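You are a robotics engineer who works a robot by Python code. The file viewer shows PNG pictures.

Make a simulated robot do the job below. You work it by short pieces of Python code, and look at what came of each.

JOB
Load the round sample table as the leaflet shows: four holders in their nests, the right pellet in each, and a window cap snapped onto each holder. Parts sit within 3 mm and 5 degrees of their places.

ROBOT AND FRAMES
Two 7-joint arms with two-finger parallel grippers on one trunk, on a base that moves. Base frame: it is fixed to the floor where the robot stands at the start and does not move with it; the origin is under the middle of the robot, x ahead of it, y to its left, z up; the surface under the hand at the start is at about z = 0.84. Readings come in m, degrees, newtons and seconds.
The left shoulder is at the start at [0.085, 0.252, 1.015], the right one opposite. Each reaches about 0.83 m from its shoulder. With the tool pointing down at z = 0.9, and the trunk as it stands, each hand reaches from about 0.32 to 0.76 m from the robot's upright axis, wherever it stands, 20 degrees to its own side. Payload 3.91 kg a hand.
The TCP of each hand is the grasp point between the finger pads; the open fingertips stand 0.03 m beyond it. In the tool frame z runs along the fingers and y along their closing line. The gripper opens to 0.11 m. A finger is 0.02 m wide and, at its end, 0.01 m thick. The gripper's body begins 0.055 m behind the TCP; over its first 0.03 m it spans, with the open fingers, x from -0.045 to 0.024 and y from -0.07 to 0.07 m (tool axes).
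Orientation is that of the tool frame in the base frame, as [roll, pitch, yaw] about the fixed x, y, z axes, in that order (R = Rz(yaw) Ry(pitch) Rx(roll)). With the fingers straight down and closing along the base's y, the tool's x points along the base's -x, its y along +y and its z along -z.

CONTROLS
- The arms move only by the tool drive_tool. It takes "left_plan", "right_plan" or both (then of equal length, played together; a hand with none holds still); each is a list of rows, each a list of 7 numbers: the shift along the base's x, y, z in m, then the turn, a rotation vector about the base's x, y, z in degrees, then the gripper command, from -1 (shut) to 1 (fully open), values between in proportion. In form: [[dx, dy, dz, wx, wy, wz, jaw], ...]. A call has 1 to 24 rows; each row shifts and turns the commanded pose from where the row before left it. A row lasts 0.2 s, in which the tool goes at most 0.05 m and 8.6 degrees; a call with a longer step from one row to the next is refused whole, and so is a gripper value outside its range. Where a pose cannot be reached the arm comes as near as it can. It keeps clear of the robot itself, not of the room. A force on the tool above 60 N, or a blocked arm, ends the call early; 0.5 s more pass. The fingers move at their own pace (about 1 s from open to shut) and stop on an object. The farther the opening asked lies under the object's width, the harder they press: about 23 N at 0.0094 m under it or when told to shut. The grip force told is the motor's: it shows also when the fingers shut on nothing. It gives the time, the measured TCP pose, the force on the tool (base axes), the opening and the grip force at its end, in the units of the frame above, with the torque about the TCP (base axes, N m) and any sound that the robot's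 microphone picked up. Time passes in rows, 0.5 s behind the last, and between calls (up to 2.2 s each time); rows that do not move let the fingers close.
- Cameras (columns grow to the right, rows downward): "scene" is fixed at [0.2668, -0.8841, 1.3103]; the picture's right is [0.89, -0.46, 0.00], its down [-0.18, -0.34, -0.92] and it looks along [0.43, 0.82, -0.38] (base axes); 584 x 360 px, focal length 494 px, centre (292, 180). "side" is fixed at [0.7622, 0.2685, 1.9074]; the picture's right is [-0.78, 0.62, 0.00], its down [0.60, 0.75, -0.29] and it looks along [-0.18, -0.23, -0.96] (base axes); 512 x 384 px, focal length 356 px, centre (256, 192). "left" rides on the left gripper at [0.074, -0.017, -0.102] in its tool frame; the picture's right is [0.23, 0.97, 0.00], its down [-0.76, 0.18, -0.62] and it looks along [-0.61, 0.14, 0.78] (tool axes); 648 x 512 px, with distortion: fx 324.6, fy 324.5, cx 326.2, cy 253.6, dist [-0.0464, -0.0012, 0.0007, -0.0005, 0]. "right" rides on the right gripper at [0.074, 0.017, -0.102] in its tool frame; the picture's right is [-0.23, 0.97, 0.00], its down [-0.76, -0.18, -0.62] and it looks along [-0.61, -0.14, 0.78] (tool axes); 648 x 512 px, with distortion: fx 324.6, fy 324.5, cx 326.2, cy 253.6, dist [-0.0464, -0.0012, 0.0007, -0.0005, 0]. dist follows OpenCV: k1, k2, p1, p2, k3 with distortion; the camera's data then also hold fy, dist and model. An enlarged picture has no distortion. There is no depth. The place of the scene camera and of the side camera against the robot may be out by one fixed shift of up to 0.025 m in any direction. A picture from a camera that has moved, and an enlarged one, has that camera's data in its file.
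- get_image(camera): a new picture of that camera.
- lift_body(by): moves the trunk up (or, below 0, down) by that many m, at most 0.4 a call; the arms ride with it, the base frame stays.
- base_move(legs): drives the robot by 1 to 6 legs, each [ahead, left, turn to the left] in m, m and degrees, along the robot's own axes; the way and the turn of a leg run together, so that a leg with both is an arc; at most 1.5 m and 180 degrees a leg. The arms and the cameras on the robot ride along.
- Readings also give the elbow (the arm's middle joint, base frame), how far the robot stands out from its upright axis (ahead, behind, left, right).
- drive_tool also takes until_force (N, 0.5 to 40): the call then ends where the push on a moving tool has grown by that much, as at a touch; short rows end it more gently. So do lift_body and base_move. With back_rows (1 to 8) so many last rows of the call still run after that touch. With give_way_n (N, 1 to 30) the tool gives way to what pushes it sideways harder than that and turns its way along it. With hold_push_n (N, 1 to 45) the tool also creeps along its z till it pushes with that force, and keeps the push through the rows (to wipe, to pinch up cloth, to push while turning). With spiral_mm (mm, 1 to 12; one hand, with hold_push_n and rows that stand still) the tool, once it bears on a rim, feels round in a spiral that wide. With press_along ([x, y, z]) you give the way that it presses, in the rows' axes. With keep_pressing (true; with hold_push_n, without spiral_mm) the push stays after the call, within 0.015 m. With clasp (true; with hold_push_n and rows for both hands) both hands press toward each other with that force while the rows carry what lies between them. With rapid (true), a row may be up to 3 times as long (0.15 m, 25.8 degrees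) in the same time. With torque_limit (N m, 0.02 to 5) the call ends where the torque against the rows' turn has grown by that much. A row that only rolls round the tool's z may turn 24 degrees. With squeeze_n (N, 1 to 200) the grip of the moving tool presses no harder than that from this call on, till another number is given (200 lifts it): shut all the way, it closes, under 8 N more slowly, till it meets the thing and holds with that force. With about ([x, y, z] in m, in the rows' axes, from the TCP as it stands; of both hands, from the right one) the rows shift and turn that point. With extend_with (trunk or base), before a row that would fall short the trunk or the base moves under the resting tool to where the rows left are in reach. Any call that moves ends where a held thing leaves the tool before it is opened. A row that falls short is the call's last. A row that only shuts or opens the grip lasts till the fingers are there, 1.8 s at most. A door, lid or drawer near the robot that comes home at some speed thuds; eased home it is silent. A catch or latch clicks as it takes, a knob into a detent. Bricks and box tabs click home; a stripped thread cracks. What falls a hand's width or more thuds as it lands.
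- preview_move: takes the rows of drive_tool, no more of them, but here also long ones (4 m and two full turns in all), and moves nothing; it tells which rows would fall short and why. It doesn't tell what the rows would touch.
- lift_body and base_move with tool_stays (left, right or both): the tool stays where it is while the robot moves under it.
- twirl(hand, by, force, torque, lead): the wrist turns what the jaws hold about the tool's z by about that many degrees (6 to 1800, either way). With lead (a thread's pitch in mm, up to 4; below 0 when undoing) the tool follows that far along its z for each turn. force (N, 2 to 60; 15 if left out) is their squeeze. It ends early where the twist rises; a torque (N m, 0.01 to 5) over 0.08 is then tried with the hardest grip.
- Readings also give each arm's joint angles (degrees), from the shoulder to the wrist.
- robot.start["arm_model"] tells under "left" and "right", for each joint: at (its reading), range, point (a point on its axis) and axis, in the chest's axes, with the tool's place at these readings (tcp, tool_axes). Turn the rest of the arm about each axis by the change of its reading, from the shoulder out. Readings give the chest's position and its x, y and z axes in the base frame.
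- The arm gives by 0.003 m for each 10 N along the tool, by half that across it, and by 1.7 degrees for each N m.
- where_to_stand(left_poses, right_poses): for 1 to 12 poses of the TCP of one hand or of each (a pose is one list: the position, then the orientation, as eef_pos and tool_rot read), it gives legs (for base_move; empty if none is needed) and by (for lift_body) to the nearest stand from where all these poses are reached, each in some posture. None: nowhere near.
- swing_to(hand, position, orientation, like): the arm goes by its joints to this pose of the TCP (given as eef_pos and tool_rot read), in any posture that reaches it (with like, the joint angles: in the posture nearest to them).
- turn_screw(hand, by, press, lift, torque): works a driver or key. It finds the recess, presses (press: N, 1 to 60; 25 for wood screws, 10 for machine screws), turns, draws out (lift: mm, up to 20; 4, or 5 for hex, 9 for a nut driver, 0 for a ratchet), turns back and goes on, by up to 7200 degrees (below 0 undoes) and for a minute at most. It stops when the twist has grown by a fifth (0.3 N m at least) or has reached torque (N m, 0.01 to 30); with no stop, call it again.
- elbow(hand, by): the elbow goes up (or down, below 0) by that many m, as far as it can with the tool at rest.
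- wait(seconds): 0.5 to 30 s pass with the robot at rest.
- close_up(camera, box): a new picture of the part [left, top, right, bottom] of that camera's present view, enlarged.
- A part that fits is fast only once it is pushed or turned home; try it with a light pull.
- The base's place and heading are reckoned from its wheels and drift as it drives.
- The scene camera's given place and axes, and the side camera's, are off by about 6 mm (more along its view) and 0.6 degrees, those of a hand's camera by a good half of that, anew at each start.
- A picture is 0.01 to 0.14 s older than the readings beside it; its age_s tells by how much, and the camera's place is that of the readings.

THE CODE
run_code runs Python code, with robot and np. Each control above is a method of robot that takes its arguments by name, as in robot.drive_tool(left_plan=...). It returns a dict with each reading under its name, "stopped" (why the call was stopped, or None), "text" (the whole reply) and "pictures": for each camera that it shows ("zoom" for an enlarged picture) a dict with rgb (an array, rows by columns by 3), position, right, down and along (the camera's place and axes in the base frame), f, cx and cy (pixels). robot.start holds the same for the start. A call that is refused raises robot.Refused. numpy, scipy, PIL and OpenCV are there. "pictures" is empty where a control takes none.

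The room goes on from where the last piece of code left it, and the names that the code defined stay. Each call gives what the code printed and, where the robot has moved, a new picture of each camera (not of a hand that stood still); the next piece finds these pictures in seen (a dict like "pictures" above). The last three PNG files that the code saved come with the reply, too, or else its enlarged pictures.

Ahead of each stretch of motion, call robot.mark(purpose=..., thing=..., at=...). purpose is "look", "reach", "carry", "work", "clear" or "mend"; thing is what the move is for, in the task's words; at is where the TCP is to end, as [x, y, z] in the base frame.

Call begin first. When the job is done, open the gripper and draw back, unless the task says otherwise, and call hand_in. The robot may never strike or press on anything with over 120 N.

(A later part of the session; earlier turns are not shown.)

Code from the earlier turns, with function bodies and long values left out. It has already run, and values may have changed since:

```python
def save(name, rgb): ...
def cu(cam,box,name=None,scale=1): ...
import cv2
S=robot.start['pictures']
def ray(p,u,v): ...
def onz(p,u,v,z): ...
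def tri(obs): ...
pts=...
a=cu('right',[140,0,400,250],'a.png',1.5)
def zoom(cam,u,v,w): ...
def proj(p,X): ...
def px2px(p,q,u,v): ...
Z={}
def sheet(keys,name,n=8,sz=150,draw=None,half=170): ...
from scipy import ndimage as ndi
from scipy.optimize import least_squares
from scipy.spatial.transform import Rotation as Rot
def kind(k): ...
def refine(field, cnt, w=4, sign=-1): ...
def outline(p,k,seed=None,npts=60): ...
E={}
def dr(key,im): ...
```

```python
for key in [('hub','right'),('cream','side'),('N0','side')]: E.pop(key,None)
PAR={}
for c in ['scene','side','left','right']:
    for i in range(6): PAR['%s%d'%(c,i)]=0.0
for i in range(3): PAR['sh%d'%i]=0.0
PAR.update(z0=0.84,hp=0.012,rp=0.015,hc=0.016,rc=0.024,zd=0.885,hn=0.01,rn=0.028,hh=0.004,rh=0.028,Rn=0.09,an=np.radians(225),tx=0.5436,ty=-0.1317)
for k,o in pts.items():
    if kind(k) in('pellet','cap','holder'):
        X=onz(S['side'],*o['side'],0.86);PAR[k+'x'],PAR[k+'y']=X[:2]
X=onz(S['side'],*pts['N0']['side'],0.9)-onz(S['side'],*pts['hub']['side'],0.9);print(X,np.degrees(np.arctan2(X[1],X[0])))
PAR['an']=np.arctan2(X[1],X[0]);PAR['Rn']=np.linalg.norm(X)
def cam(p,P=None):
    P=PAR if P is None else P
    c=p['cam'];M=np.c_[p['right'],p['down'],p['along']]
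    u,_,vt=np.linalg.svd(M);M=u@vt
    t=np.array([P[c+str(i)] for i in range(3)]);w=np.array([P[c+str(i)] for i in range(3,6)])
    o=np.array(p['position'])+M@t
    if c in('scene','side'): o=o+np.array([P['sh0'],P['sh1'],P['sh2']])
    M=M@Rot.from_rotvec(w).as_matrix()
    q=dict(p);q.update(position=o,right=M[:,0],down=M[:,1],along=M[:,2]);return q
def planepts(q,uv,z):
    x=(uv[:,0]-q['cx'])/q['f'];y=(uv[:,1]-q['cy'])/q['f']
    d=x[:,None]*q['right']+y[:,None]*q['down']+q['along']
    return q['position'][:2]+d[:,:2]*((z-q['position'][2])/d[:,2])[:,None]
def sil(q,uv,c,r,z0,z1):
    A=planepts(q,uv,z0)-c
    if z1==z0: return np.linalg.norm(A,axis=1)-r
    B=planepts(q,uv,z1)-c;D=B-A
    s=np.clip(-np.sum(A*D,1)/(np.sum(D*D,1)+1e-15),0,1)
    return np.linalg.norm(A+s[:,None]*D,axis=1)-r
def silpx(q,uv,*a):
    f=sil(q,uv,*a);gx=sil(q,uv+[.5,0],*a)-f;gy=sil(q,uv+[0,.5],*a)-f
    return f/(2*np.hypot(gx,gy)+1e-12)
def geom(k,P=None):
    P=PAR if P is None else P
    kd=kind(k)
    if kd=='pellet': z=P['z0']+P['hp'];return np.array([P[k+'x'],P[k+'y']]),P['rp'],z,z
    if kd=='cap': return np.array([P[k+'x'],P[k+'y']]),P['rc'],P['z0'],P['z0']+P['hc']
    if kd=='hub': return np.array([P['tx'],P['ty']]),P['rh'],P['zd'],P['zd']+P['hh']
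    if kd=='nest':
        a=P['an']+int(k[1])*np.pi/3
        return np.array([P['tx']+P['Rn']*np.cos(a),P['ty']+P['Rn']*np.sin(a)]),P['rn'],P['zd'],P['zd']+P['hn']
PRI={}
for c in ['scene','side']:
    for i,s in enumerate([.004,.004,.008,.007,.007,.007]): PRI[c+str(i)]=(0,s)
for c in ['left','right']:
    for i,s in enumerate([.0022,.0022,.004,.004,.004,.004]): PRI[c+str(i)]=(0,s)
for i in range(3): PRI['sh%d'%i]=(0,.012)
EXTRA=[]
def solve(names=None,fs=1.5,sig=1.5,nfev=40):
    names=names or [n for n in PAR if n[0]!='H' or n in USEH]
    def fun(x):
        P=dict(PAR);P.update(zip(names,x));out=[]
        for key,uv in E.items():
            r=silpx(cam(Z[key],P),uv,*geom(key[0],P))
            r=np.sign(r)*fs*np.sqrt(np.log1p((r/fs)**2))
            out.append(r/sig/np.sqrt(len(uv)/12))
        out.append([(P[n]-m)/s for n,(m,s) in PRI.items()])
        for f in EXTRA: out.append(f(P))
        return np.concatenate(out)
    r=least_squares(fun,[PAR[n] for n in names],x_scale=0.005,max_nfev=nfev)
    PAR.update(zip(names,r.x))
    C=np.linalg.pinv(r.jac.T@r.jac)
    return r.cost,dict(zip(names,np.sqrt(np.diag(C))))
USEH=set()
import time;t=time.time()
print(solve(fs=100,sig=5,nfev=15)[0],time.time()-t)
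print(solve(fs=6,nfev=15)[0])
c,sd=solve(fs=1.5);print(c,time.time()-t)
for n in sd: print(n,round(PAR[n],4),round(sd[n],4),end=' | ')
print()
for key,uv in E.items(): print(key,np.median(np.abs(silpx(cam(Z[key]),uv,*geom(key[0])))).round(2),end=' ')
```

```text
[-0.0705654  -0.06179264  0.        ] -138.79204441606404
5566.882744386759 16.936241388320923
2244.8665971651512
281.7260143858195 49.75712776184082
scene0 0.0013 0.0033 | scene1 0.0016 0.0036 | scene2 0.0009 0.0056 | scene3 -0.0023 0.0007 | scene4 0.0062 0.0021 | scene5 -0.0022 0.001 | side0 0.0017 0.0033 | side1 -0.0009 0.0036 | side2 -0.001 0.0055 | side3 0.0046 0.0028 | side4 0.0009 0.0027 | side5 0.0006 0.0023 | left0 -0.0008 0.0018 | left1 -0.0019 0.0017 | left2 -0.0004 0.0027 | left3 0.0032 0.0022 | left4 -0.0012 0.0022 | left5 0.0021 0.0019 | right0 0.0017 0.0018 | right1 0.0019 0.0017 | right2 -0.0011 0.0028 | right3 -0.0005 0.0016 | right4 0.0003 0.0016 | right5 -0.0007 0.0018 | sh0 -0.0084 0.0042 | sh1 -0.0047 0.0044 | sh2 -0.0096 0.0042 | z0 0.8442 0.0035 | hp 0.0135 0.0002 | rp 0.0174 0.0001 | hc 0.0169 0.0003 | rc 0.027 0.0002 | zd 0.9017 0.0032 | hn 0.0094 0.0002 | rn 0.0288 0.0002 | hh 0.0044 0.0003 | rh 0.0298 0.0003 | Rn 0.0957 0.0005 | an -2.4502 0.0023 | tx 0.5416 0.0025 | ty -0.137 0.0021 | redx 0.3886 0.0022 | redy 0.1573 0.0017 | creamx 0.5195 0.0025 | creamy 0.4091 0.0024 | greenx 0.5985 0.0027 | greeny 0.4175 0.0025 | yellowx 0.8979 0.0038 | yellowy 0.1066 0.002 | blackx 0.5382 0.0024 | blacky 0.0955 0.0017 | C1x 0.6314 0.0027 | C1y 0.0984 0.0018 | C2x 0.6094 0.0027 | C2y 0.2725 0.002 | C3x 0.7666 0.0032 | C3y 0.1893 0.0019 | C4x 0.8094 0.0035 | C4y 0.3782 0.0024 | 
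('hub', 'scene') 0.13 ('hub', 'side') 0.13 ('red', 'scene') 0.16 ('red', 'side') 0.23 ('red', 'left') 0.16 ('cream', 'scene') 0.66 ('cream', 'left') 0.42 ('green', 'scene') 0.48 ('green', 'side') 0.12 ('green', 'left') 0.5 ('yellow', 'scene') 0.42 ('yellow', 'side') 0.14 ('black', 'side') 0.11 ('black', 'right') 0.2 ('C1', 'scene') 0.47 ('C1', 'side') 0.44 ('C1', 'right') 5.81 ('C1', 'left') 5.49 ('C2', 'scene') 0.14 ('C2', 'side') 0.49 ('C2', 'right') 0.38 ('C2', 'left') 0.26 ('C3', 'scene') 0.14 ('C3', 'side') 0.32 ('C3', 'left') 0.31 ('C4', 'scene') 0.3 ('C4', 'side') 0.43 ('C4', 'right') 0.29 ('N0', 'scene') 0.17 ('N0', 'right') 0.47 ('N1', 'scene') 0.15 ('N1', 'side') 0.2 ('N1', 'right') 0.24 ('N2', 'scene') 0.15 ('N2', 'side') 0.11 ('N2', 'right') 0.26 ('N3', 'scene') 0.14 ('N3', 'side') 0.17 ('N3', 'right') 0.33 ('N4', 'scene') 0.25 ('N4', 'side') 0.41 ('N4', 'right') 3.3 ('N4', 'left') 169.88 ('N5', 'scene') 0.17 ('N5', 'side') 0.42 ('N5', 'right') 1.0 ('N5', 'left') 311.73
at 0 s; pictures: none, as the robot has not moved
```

```python
Z['N3','left']=Z.pop(('N4','left'));E['N3','left']=E.pop(('N4','left'))
Z['N4','left']=Z.pop(('N5','left'));E['N4','left']=E.pop(('N5','left'))
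for key in list(E):
    r=silpx(cam(Z[key]),E[key],*geom(key[0]));print(key,(abs(r)<2.5).sum(),end=' ');E[key]=E[key][abs(r)<2.5]
c,sd=solve(fs=1.0);print(c)
for n in sd: print(n,round(PAR[n],4),round(sd[n],4),end=' | ')
def big(key,name,half=170,sc=3,draw=None):
    p=Z[key];u,v=p['seed'].astype(int)
    im=cv2.resize(p['rgb'].astype(np.uint8),None,fx=sc,fy=sc,interpolation=cv2.INTER_CUBIC)
    if draw: draw(im,sc)
    l,t=max(u-half,0),max(v-half,0)
    print(name,'origin',l,t)
    save(name,im[t*sc:(v+half)*sc,l*sc:(u+half)*sc])
big(('H1','scene'),'a.png');big(('H1','right'),'b.png');big(('H2','left'),'c.png')
```

```text
('hub', 'scene') 60 ('hub', 'side') 50 ('red', 'scene') 60 ('red', 'side') 60 ('red', 'left') 60 ('cream', 'scene') 60 ('cream', 'left') 60 ('green', 'scene') 60 ('green', 'side') 60 ('green', 'left') 60 ('yellow', 'scene') 60 ('yellow', 'side') 60 ('black', 'side') 60 ('black', 'right') 60 ('C1', 'scene') 35 ('C1', 'side') 44 ('C1', 'right') 29 ('C1', 'left') 29 ('C2', 'scene') 58 ('C2', 'side') 59 ('C2', 'right') 52 ('C2', 'left') 53 ('C3', 'scene') 56 ('C3', 'side') 60 ('C3', 'left') 43 ('C4', 'scene') 60 ('C4', 'side') 60 ('C4', 'right') 55 ('N0', 'scene') 59 ('N0', 'right') 37 ('N1', 'scene') 59 ('N1', 'side') 46 ('N1', 'right') 45 ('N2', 'scene') 59 ('N2', 'side') 50 ('N2', 'right') 54 ('N3', 'scene') 60 ('N3', 'side') 53 ('N3', 'right') 50 ('N4', 'scene') 46 ('N4', 'side') 36 ('N4', 'right') 28 ('N5', 'scene') 60 ('N5', 'side') 39 ('N5', 'right') 32 ('N3', 'left') 51 ('N4', 'left') 36 23.62093252107818
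scene0 0.0015 0.0033 | scene1 0.0017 0.0036 | scene2 0.0011 0.0056 | scene3 -0.0023 0.0006 | scene4 0.0065 0.0021 | scene5 -0.0021 0.001 | side0 0.0021 0.0033 | side1 -0.001 0.0036 | side2 -0.0012 0.0054 | side3 0.0045 0.0027 | side4 0.0 0.0025 | side5 0.0012 0.0022 | left0 -0.0009 0.0018 | left1 -0.002 0.0016 | left2 -0.0002 0.0027 | left3 0.0033 0.0015 | left4 -0.0008 0.0019 | left5 0.0023 0.0018 | right0 0.0017 0.0018 | right1 0.002 0.0017 | right2 -0.0012 0.0028 | right3 0.0004 0.0015 | right4 0.0001 0.0016 | right5 -0.0004 0.0018 | sh0 -0.0092 0.0041 | sh1 -0.0042 0.0042 | sh2 -0.0095 0.0042 | z0 0.8441 0.0034 | hp 0.0135 0.0002 | rp 0.0174 0.0001 | hc 0.0167 0.0002 | rc 0.0271 0.0002 | zd 0.9018 0.0032 | hn 0.0094 0.0002 | rn 0.0287 0.0002 | hh 0.0043 0.0003 | rh 0.0298 0.0002 | Rn 0.0957 0.0005 | an -2.4502 0.0023 | tx 0.5412 0.0024 | ty -0.1369 0.0021 | redx 0.3885 0.0021 | redy 0.1576 0.0016 | creamx 0.5193 0.0025 | creamy 0.4093 0.0024 | greenx 0.5984 0.0027 | greeny 0.4177 0.0024 | yellowx 0.8977 0.0038 | yellowy 0.1066 0.002 | blackx 0.538 0.0024 | blacky 0.0957 0.0017 | C1x 0.6312 0.0027 | C1y 0.0987 0.0017 | C2x 0.6092 0.0027 | C2y 0.2728 0.0019 | C3x 0.7664 0.0032 | C3y 0.1896 0.0019 | C4x 0.8093 0.0035 | C4y 0.3782 0.0024 | a.png origin 121 10
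b.png origin 163 92
c.png origin 154 89
at 0 s; pictures: a.png, b.png, c.png
```

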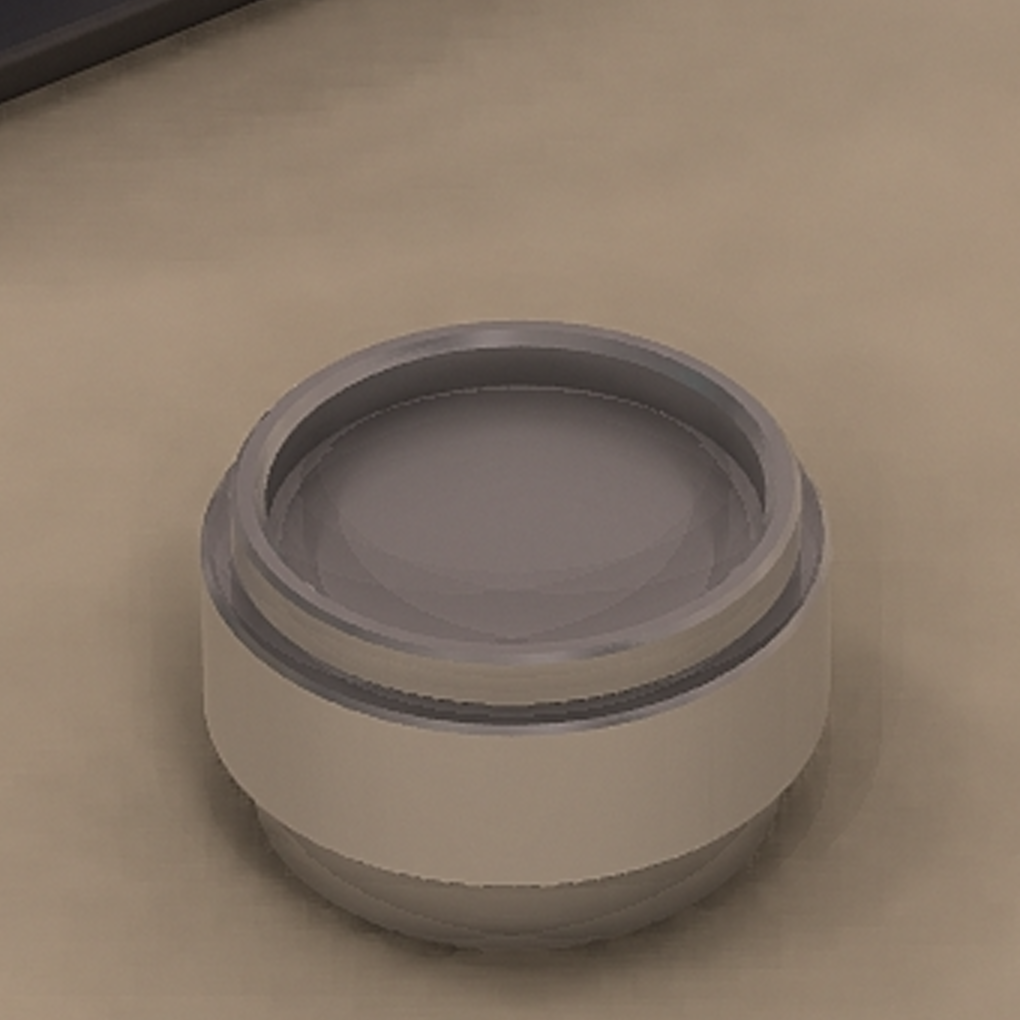

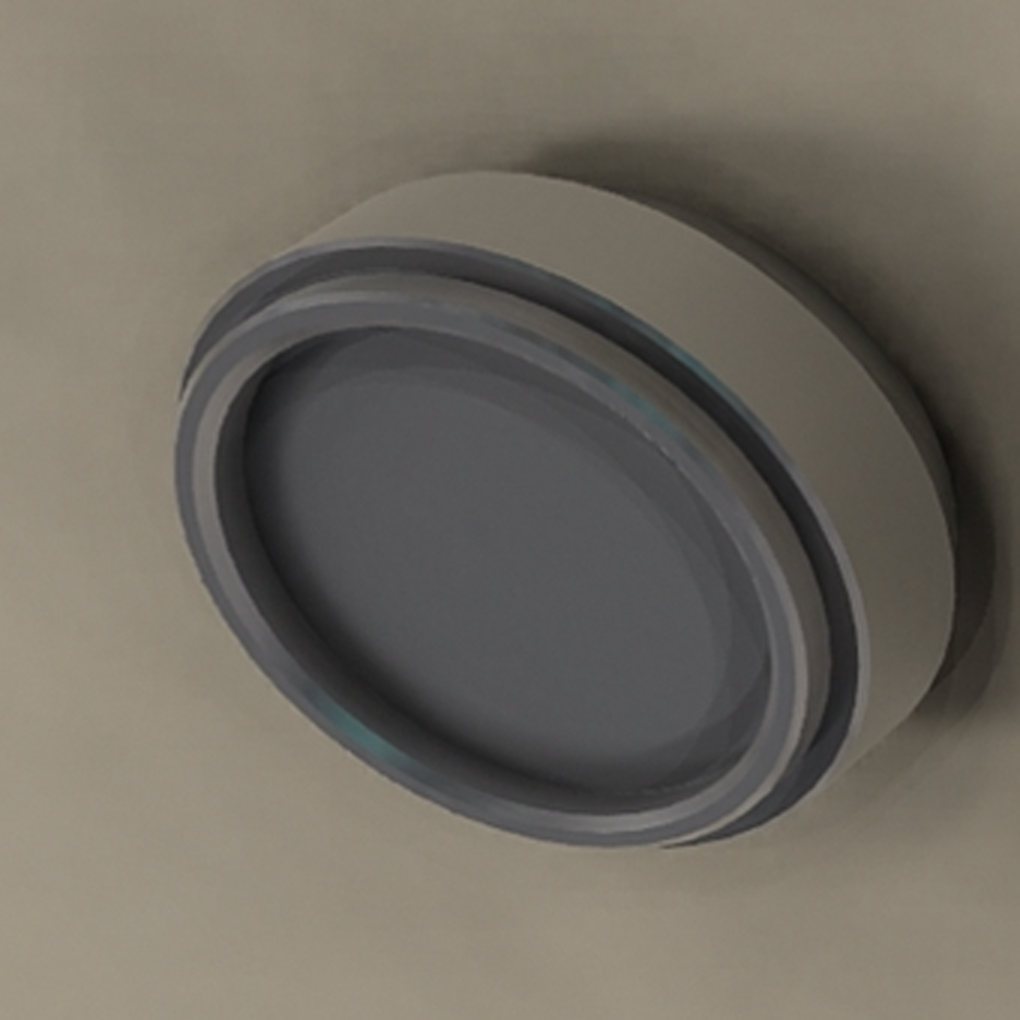

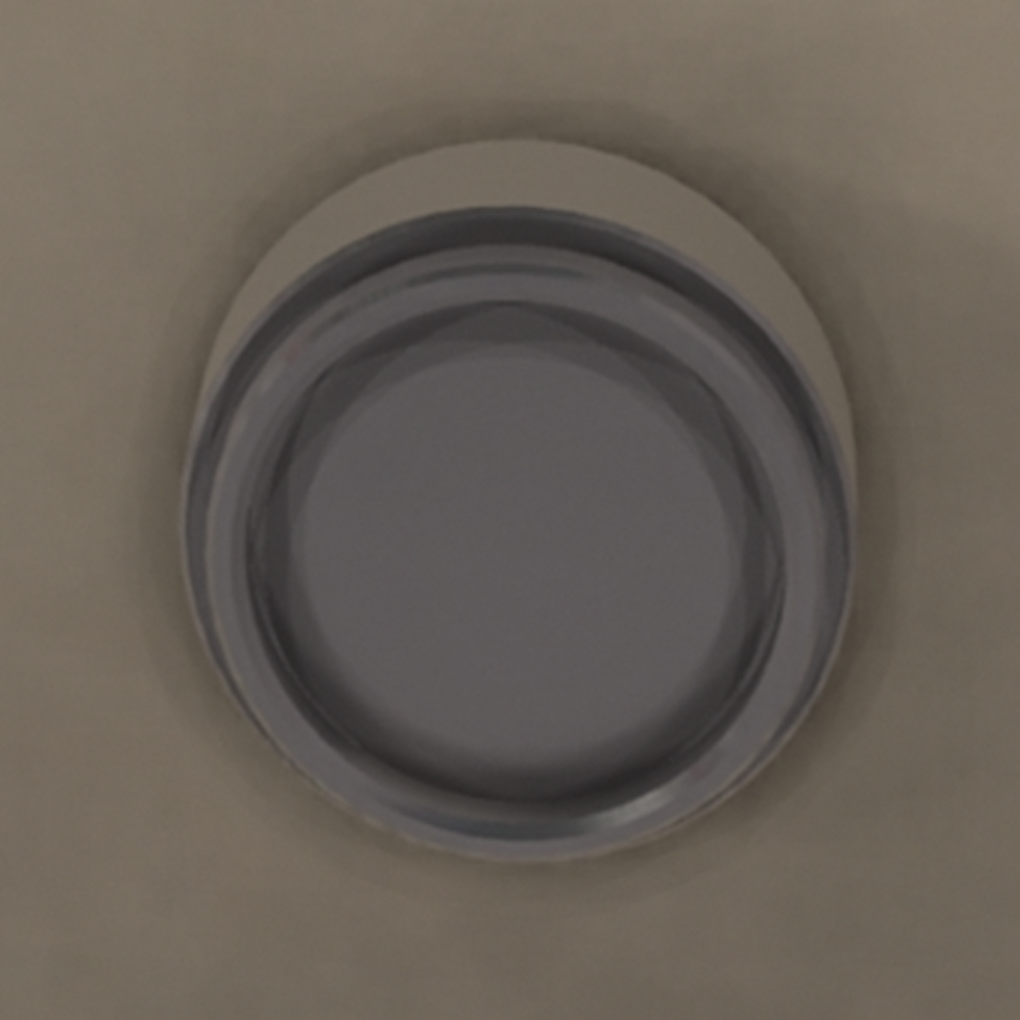

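```python
def org(o,l): return (np.array(l,float)+.5)/3-.5+o
sc_=('H1','scene');rt_=('H1','right');lf_=('H2','left')
o1,o2,o3=(121,10),(163,92),(154,89)
MAN={'A':[(sc_,org(o1,[(300,692),(400,726),(520,738),(640,722),(740,680),(810,610)])),(rt_,org(o2,[(300,247),(400,237),(500,255),(620,309),(730,392),(820,502),(870,640),(860,730)])),(lf_,org(o3,[(515,206),(400,225),(300,288),(220,392),(182,530),(640,228),(750,300),(825,410),(855,540)]))],
'B':[(sc_,org(o1,[(250,790),(350,855),(520,887),(690,855),(790,785)])),(rt_,org(o2,[(400,186),(490,171),(600,189),(720,250),(830,345),(915,470),(954,590),(935,680)])),(lf_,org(o3,[(515,139),(400,160),(300,225),(640,160),(750,235)]))],
'C':[(sc_,org(o1,[(266,495),(310,410),(400,363),(515,347),(630,363),(720,410),(765,495)])),(rt_,org(o2,[(216,460),(250,375),(390,326),(600,815),(690,795),(300,648),(450,775),(771,660)])),(lf_,org(o3,[(515,301),(515,803),(247,550),(786,550)]))],
'D':[(sc_,org(o1,[(515,320),(400,335),(300,385),(640,337),(740,390)])),(rt_,org(o2,[(174,470),(200,580),(290,700),(420,797),(600,848)]))],
'E':[(sc_,org(o1,[(515,386),(400,402),(640,405),(300,465),(740,470)])),(rt_,org(o2,[(245,460),(280,580),(400,715),(590,792)]))],
'F':[(sc_,org(o1,[(260,812),(300,868),(400,918),(520,935),(640,917),(740,865),(776,812)]))],
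'G':[(sc_,org(o1,[(234,570),(300,653),(400,692),(520,705),(640,690),(740,645),(798,570)]))]}
names=list(MAN)
def f(x):
    cs={'H1':x[:2],'H2':x[2:4]};out=[]
    for i,n in enumerate(names):
        r,h=x[4+2*i:6+2*i]
        for key,uv in MAN[n]: out.append(silpx(cam(Z[key]),uv,cs[key[0]],r,PAR['z0']+h,PAR['z0']+h))
    out.append([(x[4]-x[6])*1e4,(x[8]-x[12])*1e4])
    return np.concatenate(out)
x0=[0.522,-0.355,0.425,0.272, .024,.025,.024,.01,.018,.03,.02,.03,.018,.026,.02,.002,.02,.026]
r=least_squares(f,x0,x_scale=.001,loss='soft_l1');print(r.x[:4],np.abs(r.fun).mean())
for i,n in enumerate(names): print(n,(r.x[4+2*i:6+2*i]*1000).round(2))
PAR['H1x'],PAR['H1y'],PAR['H2x'],PAR['H2y']=r.x[:4]
big(('C2','right'),'a.png');big(('N1','right'),'b.png');big(('red','scene'),'c.png',half=80,sc=6)
```

```text
[ 0.52202396 -0.35898477  0.42622887  0.27249808] 0.6974548417661126
A [25.68 24.46]
B [25.73 10.14]
C [20.41 29.3 ]
D [22.9  30.33]
E [20.4  25.54]
F [22.29  2.44]
G [23.74 25.94]
a.png origin 150 95
b.png origin 158 90
c.png origin 211 99
at 0 s; pictures: a.png, b.png, c.png
```

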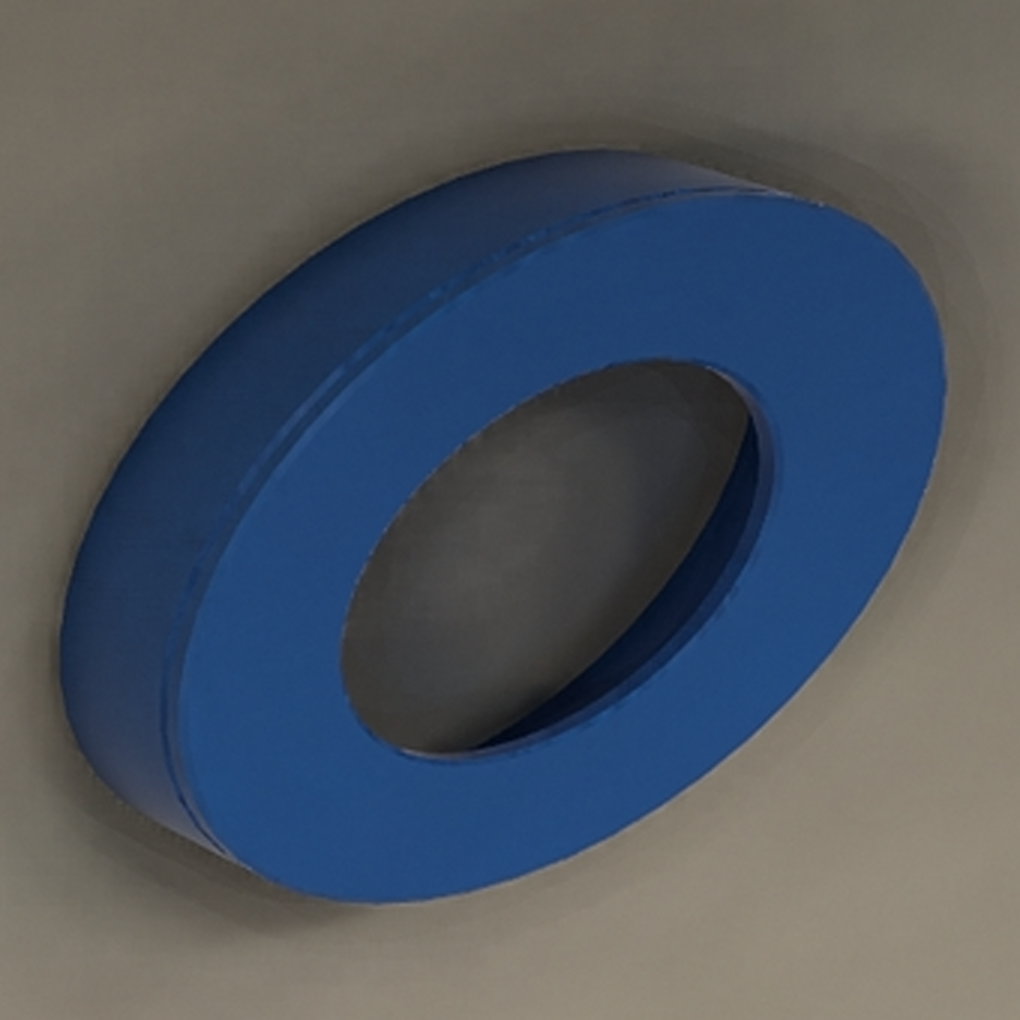

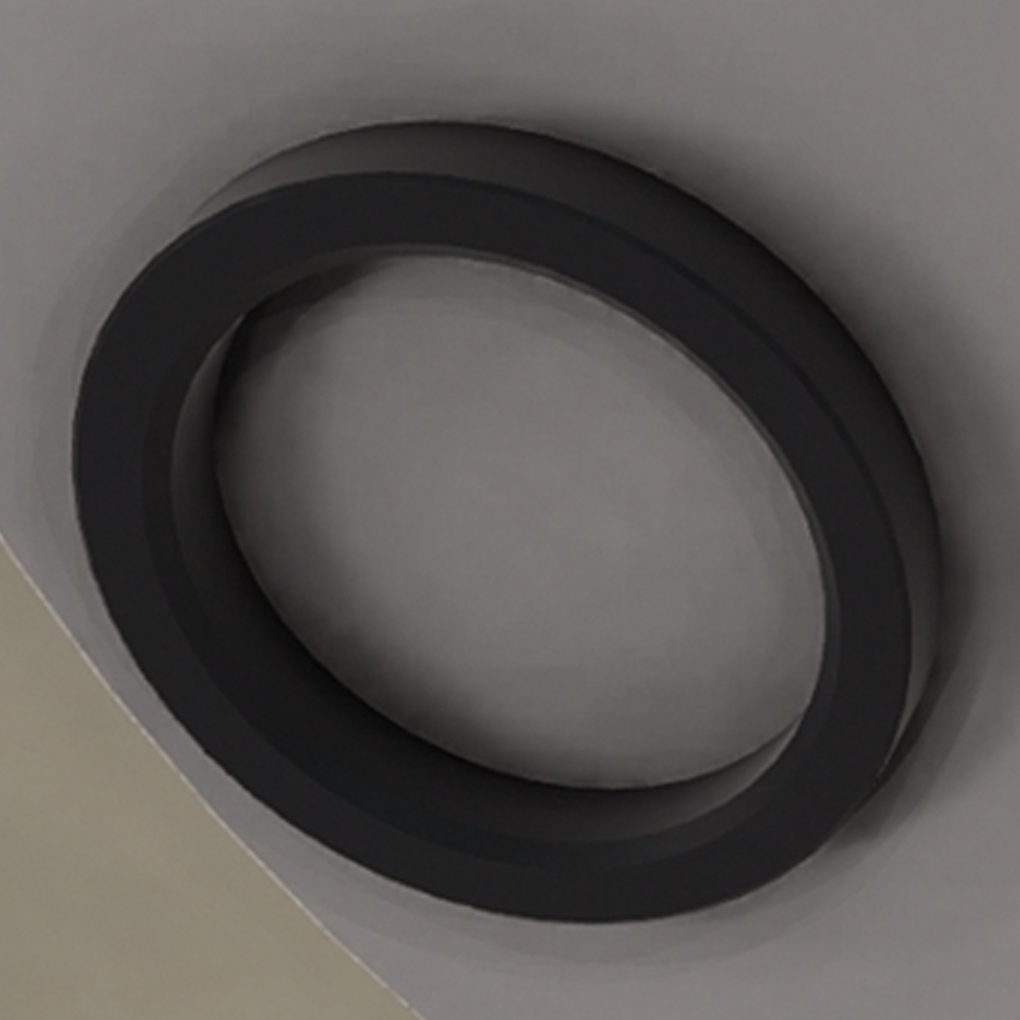

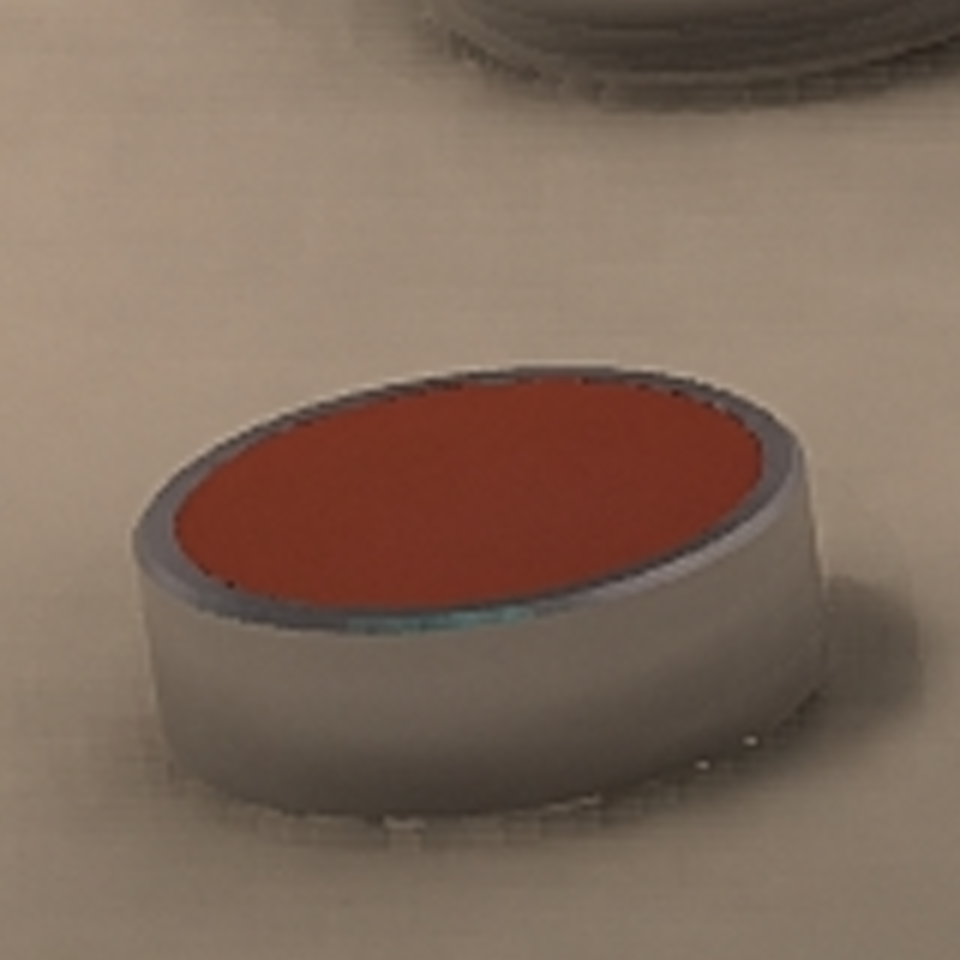

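```python
for c in S: S[c]['cam']=c
a=cu('side',[230,0,512,250],'a.png',2)
b=cu('side',[0,80,200,250],'b.png',2)
q=cam(S['side'])
for n,uv in dict(fl=(420,234),fr=(146,17),bl=(305,384),br=(0,152),bk=(222,384),leafFL=(175,196),leafBL=(131,237)).items(): print(n,onz(q,*uv,PAR['z0']).round(3))
for k in ['H3','H4']:
    X=onz(cam(Z[k,'side']),*Z[k,'side']['seed'],PAR['z0']+.028);PAR[k+'x'],PAR[k+'y']=X[:2];print(k,X)
print(tri([(cam(S['scene']),392,78),(q,103,206)]))
def P2(k): return np.array([PAR[k+'x'],PAR[k+'y']]) if k[0]!='N' else geom(k)[0]
L=[[*P2(k),0.88,180,0,180] for k in ['H2','H3','red','cream','yellow','C4','H4']]+[[*P2(k),0.96,180,0,180] for k in ['N0','N1','N3','N5']]
print(robot.where_to_stand(left_poses=L)['text'])
print(robot.where_to_stand(left_poses=L,right_poses=[[*P2('H1'),0.89,180,0,180]])['text'])
print(robot.where_to_stand(left_poses=L[4:6])['text'])
print(robot.where_to_stand(left_poses=L[7:])['text'])
```

```text
fl [0.246 0.418 0.844]
fr [ 0.444 -0.765  0.844]
bl [0.778 0.508 0.844]
br [ 1.107 -0.609  0.844]
bk [0.951 0.37  0.844]
leafFL [ 0.751 -0.137  0.844]
leafBL [ 0.927 -0.113  0.844]
H3 [0.70254106 0.41039831 0.87213431]
H4 [ 0.85340147 -0.06002054  0.87213431]
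(array([ 0.89242483, -0.117947  ,  1.10867852]), [np.float64(0.0018618969455778485), np.float64(0.0018618969455777051)])
legs: None
by: None
legs: None
by: None
legs: [[0.3, -0.075, 0.0], [0.0, 0.0, -15.0]]
by: 0.2
legs: [[0.15, -0.15, 0.0]]
by: 0.1
at 0 s; pictures: scene, side, a.png, b.png
```

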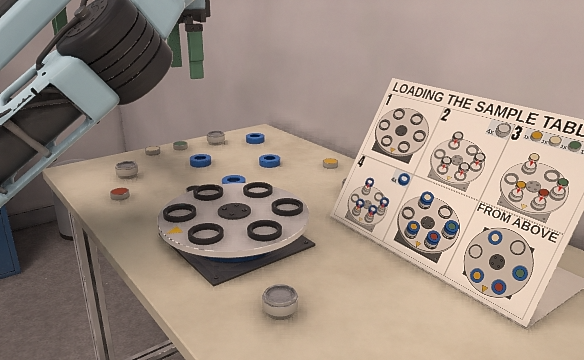

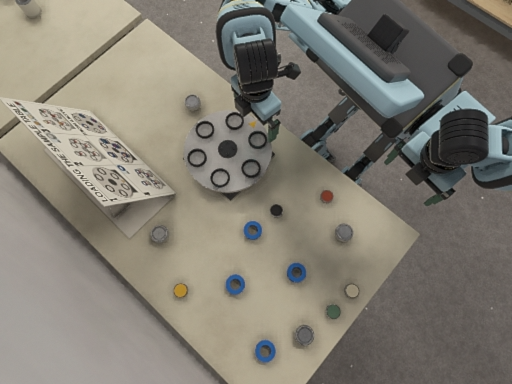

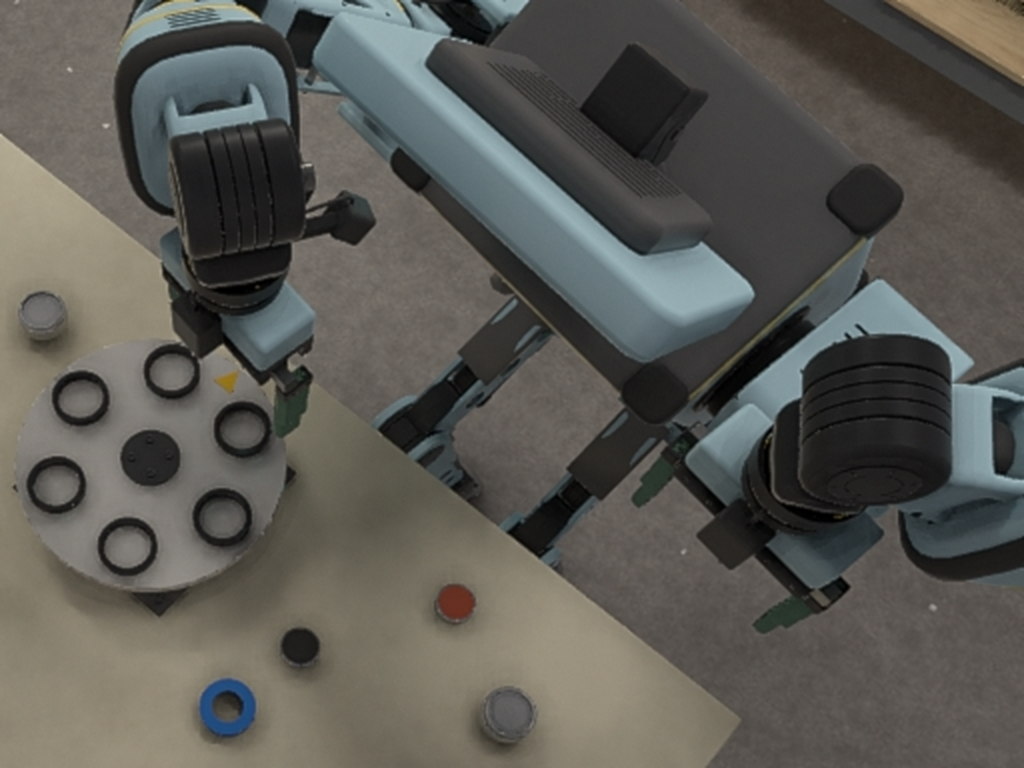

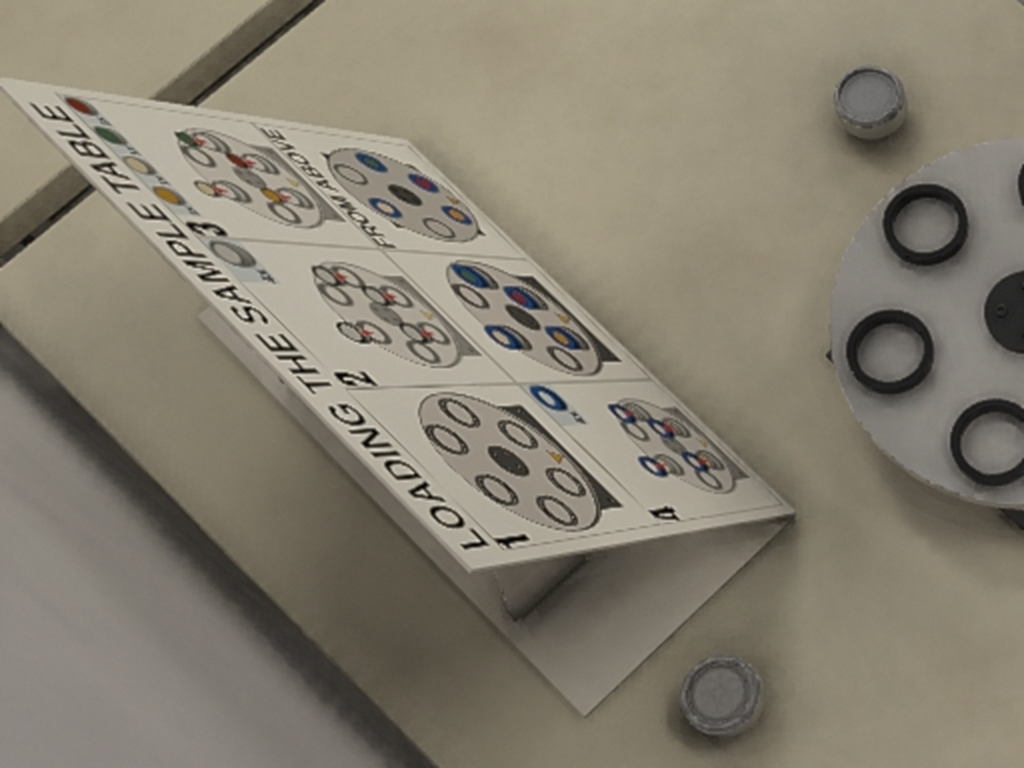

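```python
pa=cu('side',[280,70,420,190],'a.png',2)
pb=cu('side',[260,0,480,150],'b.png',2)
pc=cu('scene',[0,130,220,360],'c.png',2)
```

```text
at 0 s; pictures: a.png, b.png, c.png
```

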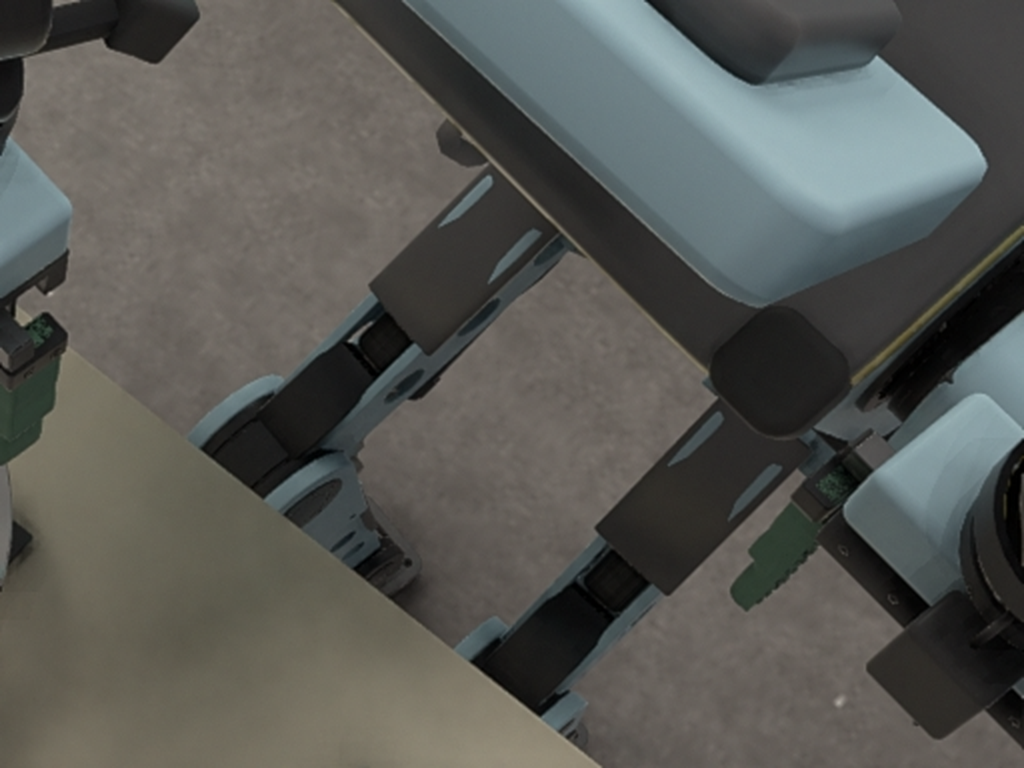

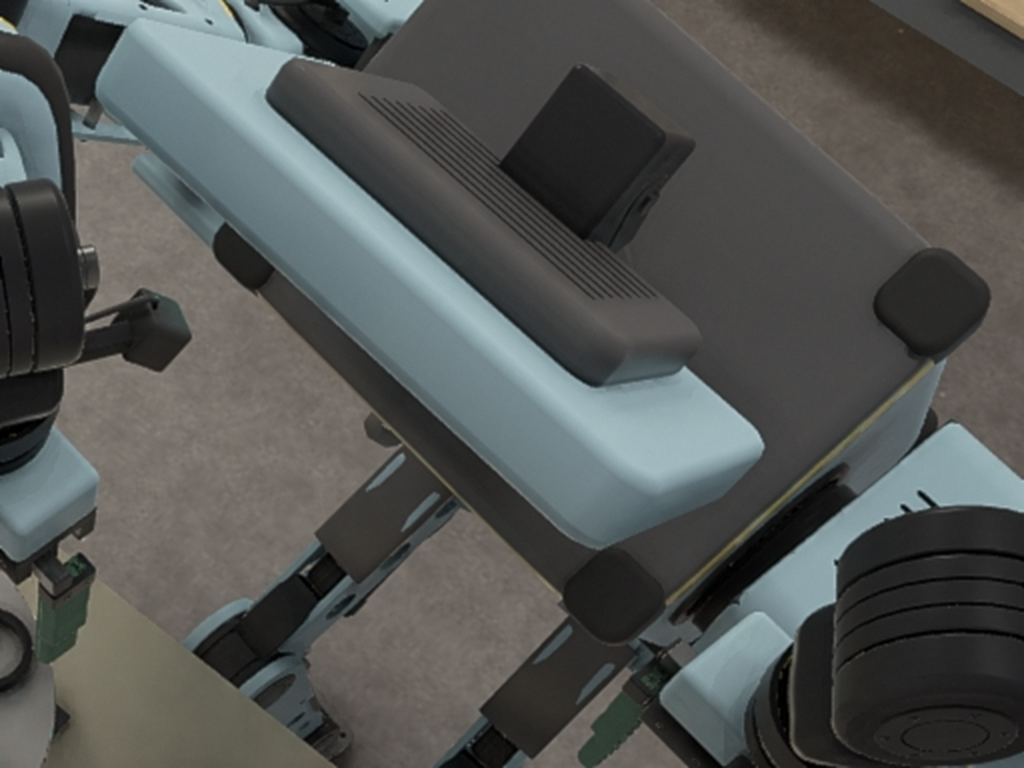

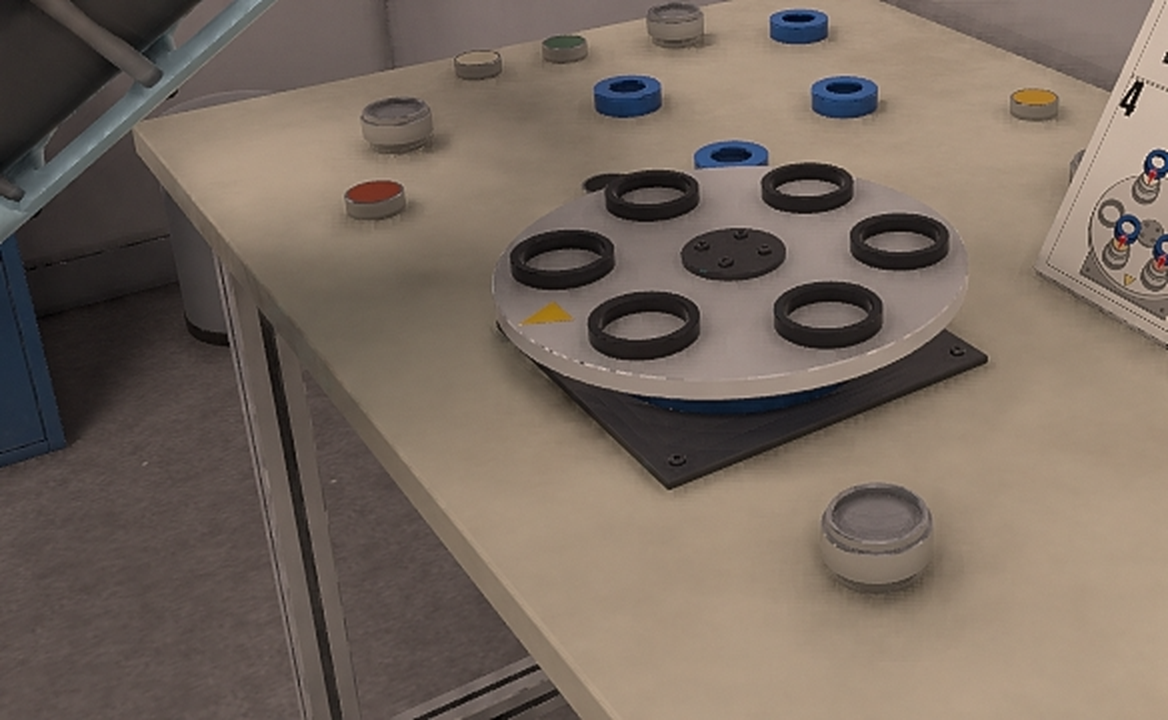

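```python
pb['cam']='side';pa['cam']='side'
def sym(p,L,R,sc=2):
    q=cam(p);yc=0.0019
    def f(x): return np.r_[proj(q,[x[0],yc+x[1],x[2]])[0]-np.array(L)/sc,proj(q,[x[0],yc-x[1],x[2]])[0]-np.array(R)/sc]
    r=least_squares(f,[.2,.15,1.]);return r.x.round(3),np.abs(r.fun).max().round(1)
print('front bumper',sym(pb,(615,595),(243,255)))
print('head top front',sym(pb,(650,490),(130,25)))
print('head low front',sym(pb,(595,545),(100,100)))
print('shin cover',sym(pa,(597,527),(428,352)),sym(pa,(667,594),(371,287)))
AM=robot.start['arm_model']
def fk(hand,qd):
    m=AM[hand];T=np.eye(4);pts_=[];axs=[]
    for i in range(7):
        a=np.array(m['axis'][i]);a=a/np.linalg.norm(a);p=np.array(m['point'][i])
        pts_.append(T[:3,:3]@p+T[:3,3]);axs.append(T[:3,:3]@a)
        Rm=Rot.from_rotvec(a*np.radians(qd[i]-m['at'][i])).as_matrix()
        D=np.eye(4);D[:3,:3]=Rm;D[:3,3]=p-Rm@p;T=T@D
    return T[:3,:3]@np.array(m['tcp'])+T[:3,3],T[:3,:3]@np.array(m['tool_axes']).T,np.array(pts_),np.array(axs)
CH=(np.array(robot.start['chest position']),np.array(robot.start['chest axes']).T)
for h in ['left','right']:
    p,Rm,J,_=fk(h,robot.start[h+'_joint angles']);print(CH[0]+CH[1]@p,(CH[1]@Rm).round(2),(CH[0]+J@CH[1].T).round(3))
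print(robot.preview_move(left_plan=[[0.37,0.135,-0.3,0,0,0,0]])['text'])
print(robot.preview_move(left_plan=[[0.12,-0.38,-0.22,0,0,-45,0]])['text'])
print(robot.preview_move(left_plan=[[0.22,-0.5,-0.22,0,0,-45,0]])['text'])
print(robot.preview_move(left_plan=[[0.56,-0.17,-0.3,0,0,0,0]]))
```

```text
front bumper (array([0.222, 0.148, 1.081]), np.float64(3.9))
head top front (array([0.327, 0.156, 1.31 ]), np.float64(5.1))
head low front (array([0.342, 0.154, 1.278]), np.float64(5.9))
shin cover (array([0.048, 0.079, 0.564]), np.float64(0.1)) (array([0.042, 0.139, 0.558]), np.float64(0.1))
[0.33365094 0.27725081 1.18617659] [[-1. -0. -0.]
 [-0.  1. -0.]
 [ 0. -0. -1.]] [[0.085 0.184 1.015]
 [0.085 0.254 1.015]
 [0.094 0.327 1.083]
 [0.134 0.48  1.256]
 [0.203 0.427 1.31 ]
 [0.334 0.278 1.376]
 [0.334 0.278 1.321]]
[ 0.49541326 -0.05457237  1.1679073 ] [[-1. -0. -0.]
 [-0.  1. -0.]
 [ 0. -0. -1.]] [[ 0.085 -0.18   1.015]
 [ 0.085 -0.25   1.015]
 [ 0.164 -0.27   1.073]
 [ 0.351 -0.286  1.214]
 [ 0.411 -0.224  1.269]
 [ 0.496 -0.054  1.358]
 [ 0.496 -0.054  1.303]]
left hand would fall short: row 1 (row 1: joint 2, 7 at its end (1 is at the shoulder); short by 0.026 m and 0.0 degrees; another posture of the arm reaches the last pose; with extend_with the robot looks for a place from which the rows are in reach)
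left hand would fall short: row 1 (row 1: the arm would meet the robot's body; short by 0.359 m and 36.0 degrees; the last pose is in reach with the trunk moved by 0.05 m; with extend_with the robot looks for a place from which the rows are in reach)
left hand would fall short: row 1 (row 1: the arm would meet the robot's body; short by 0.485 m and 37.0 degrees; no clear posture reaches the last pose from here; it does with the base 0.071 m ahead and -0.071 to the left and the trunk moved by 0.15; with extend_with the robot looks for a place from which the rows are in reach)
{'stopped': None, 'text': 'left hand would fall short: row 1 (row 1: joint 2 at its end (1 is at the shoulder); short by 0.4 m and 0.0 degrees; no clear posture reaches the last pose from here; it does with the base 0.3 m ahead and 0.0 to the left; with extend_with the robot looks for a place from which the rows are in reach)', 'left hand would fall short': 'row 1 (row 1: joint 2 at its end (1 is at the shoulder); short by 0.4 m and 0.0 degrees; no clear posture reaches the last pose from here; it does with the base 0.3 m ahead and 0.0 to the left; with extend_with the robot looks for a place from which the rows are in reach)', 'pictures': {}}
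at 0 s; pictures: scene, side
```

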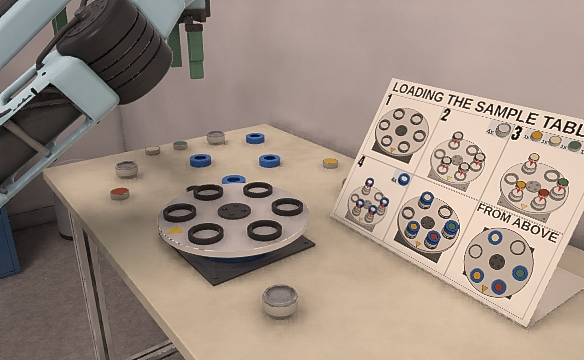

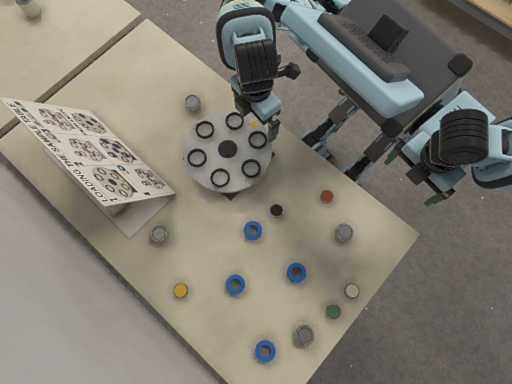

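```python
def pose(k,yaw,z=None):
    if z is None: z=0.96 if k[0]=='N' else 0.885
    return [*P2(k),z,180,0,(180+yaw+180)%360-180]
def wts(L=None,R=None):
    kw={}
    if L: kw['left_poses']=L
    if R: kw['right_poses']=R
    r=robot.where_to_stand(**kw);return r['legs'],r['by']
t=time.time()
NS=['N0','N1','N3','N5']
for y in [0,-30,-60,-90]:
    print('nests L',y,wts([pose(k,y) for k in NS]))
for y in [-30,0,30,60]:
    print('nests R',y,wts(None,[pose(k,y) for k in NS]))
print(time.time()-t)
for y in [0,-30,-60,-90]:
    for k in ['yellow','H4','C4','C3','H3']:
        print(k,y,wts([pose(k,y)]),' +nests',wts([pose(k,y)]+[pose(n,-60) for n in NS]))
print(time.time()-t)
```

```text
nests L 0 ([[0.15, -0.15, 0.0]], 0.1)
nests L -30 ([[0.15, -0.15, 0.0]], 0.1)
nests L -60 ([[0.15, -0.15, 0.0]], 0.1)
nests L -90 ([[0.15, -0.15, 0.0]], 0.0)
nests R -30 ([[0.075, 0.0, 0.0]], 0.0)
nests R 0 ([[0.075, 0.0, 0.0]], 0.0)
nests R 30 ([[0.075, 0.0, 0.0]], 0.0)
nests R 60 ([[0.075, 0.0, 0.0]], 0.0)
3.53671932220459
yellow 0 ([[0.3, -0.075, 0.0], [0.0, 0.0, -15.0]], 0.2)  +nests ([[0.15, 0.0, 0.0], [0.0, 0.0, -30.0]], 0.1)
H4 0 ([[0.15, -0.15, 0.0], [0.0, 0.0, -30.0]], 0.0)  +nests ([[0.075, -0.075, 0.0], [0.0, 0.0, -60.0]], -0.1)
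C4 0 ([[0.3, 0.0, 0.0]], 0.2)  +nests ([[0.15, 0.0, 0.0], [0.0, 0.0, -30.0]], 0.1)
C3 0 ([[0.15, 0.0, 0.0], [0.0, 0.0, -15.0]], 0.0)  +nests ([[0.075, 0.0, 0.0], [0.0, 0.0, -30.0]], 0.0)
H3 0 ([[0.15, 0.0, 0.0]], 0.0)  +nests ([[0.075, 0.0, 0.0], [0.0, 0.0, -30.0]], 0.0)
yellow -30 ([[0.3, -0.075, 0.0], [0.0, 0.0, -15.0]], 0.2)  +nests ([[0.15, 0.0, 0.0], [0.0, 0.0, -30.0]], 0.1)
H4 -30 ([[0.15, -0.15, 0.0], [0.0, 0.0, -30.0]], 0.0)  +nests ([[0.075, -0.075, 0.0], [0.0, 0.0, -60.0]], -0.1)
C4 -30 ([[0.3, 0.0, 0.0]], 0.2)  +nests ([[0.15, 0.0, 0.0], [0.0, 0.0, -30.0]], 0.1)
C3 -30 ([[0.15, 0.0, 0.0], [0.0, 0.0, -15.0]], 0.0)  +nests ([[0.075, 0.0, 0.0], [0.0, 0.0, -30.0]], 0.0)
H3 -30 ([[0.15, 0.0, 0.0]], 0.0)  +nests ([[0.075, 0.0, 0.0], [0.0, 0.0, -30.0]], 0.0)
yellow -60 ([[0.3, -0.075, 0.0], [0.0, 0.0, -15.0]], 0.2)  +nests ([[0.15, 0.0, 0.0], [0.0, 0.0, -30.0]], 0.1)
H4 -60 ([[0.15, -0.15, 0.0], [0.0, 0.0, -30.0]], 0.0)  +nests ([[0.075, -0.075, 0.0], [0.0, 0.0, -60.0]], -0.1)
C4 -60 ([[0.3, 0.0, 0.0]], 0.2)  +nests ([[0.15, 0.0, 0.0], [0.0, 0.0, -30.0]], 0.1)
C3 -60 ([[0.15, 0.0, 0.0], [0.0, 0.0, -15.0]], 0.0)  +nests ([[0.075, 0.0, 0.0], [0.0, 0.0, -30.0]], 0.0)
H3 -60 ([[0.15, 0.0, 0.0]], 0.0)  +nests ([[0.075, 0.0, 0.0], [0.0, 0.0, -30.0]], 0.0)
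yellow -90 ([[0.3, -0.075, 0.0], [0.0, 0.0, -15.0]], 0.2)  +nests ([[0.15, 0.0, 0.0], [0.0, 0.0, -30.0]], 0.1)
H4 -90 ([[0.15, -0.15, 0.0], [0.0, 0.0, -30.0]], 0.0)  +nests ([[0.075, -0.075, 0.0], [0.0, 0.0, -60.0]], -0.1)
C4 -90 ([[0.3, 0.0, 0.0]], 0.2)  +nests ([[0.15, 0.0, 0.0], [0.0, 0.0, -30.0]], 0.1)
C3 -90 ([[0.15, 0.0, 0.0], [0.0, 0.0, -15.0]], 0.0)  +nests ([[0.075, 0.0, 0.0], [0.0, 0.0, -30.0]], 0.0)
H3 -90 ([[0.15, 0.0, 0.0]], 0.0)  +nests ([[0.075, 0.0, 0.0], [0.0, 0.0, -30.0]], 0.0)
27.812068462371826
at 0 s; pictures: scene, side
```

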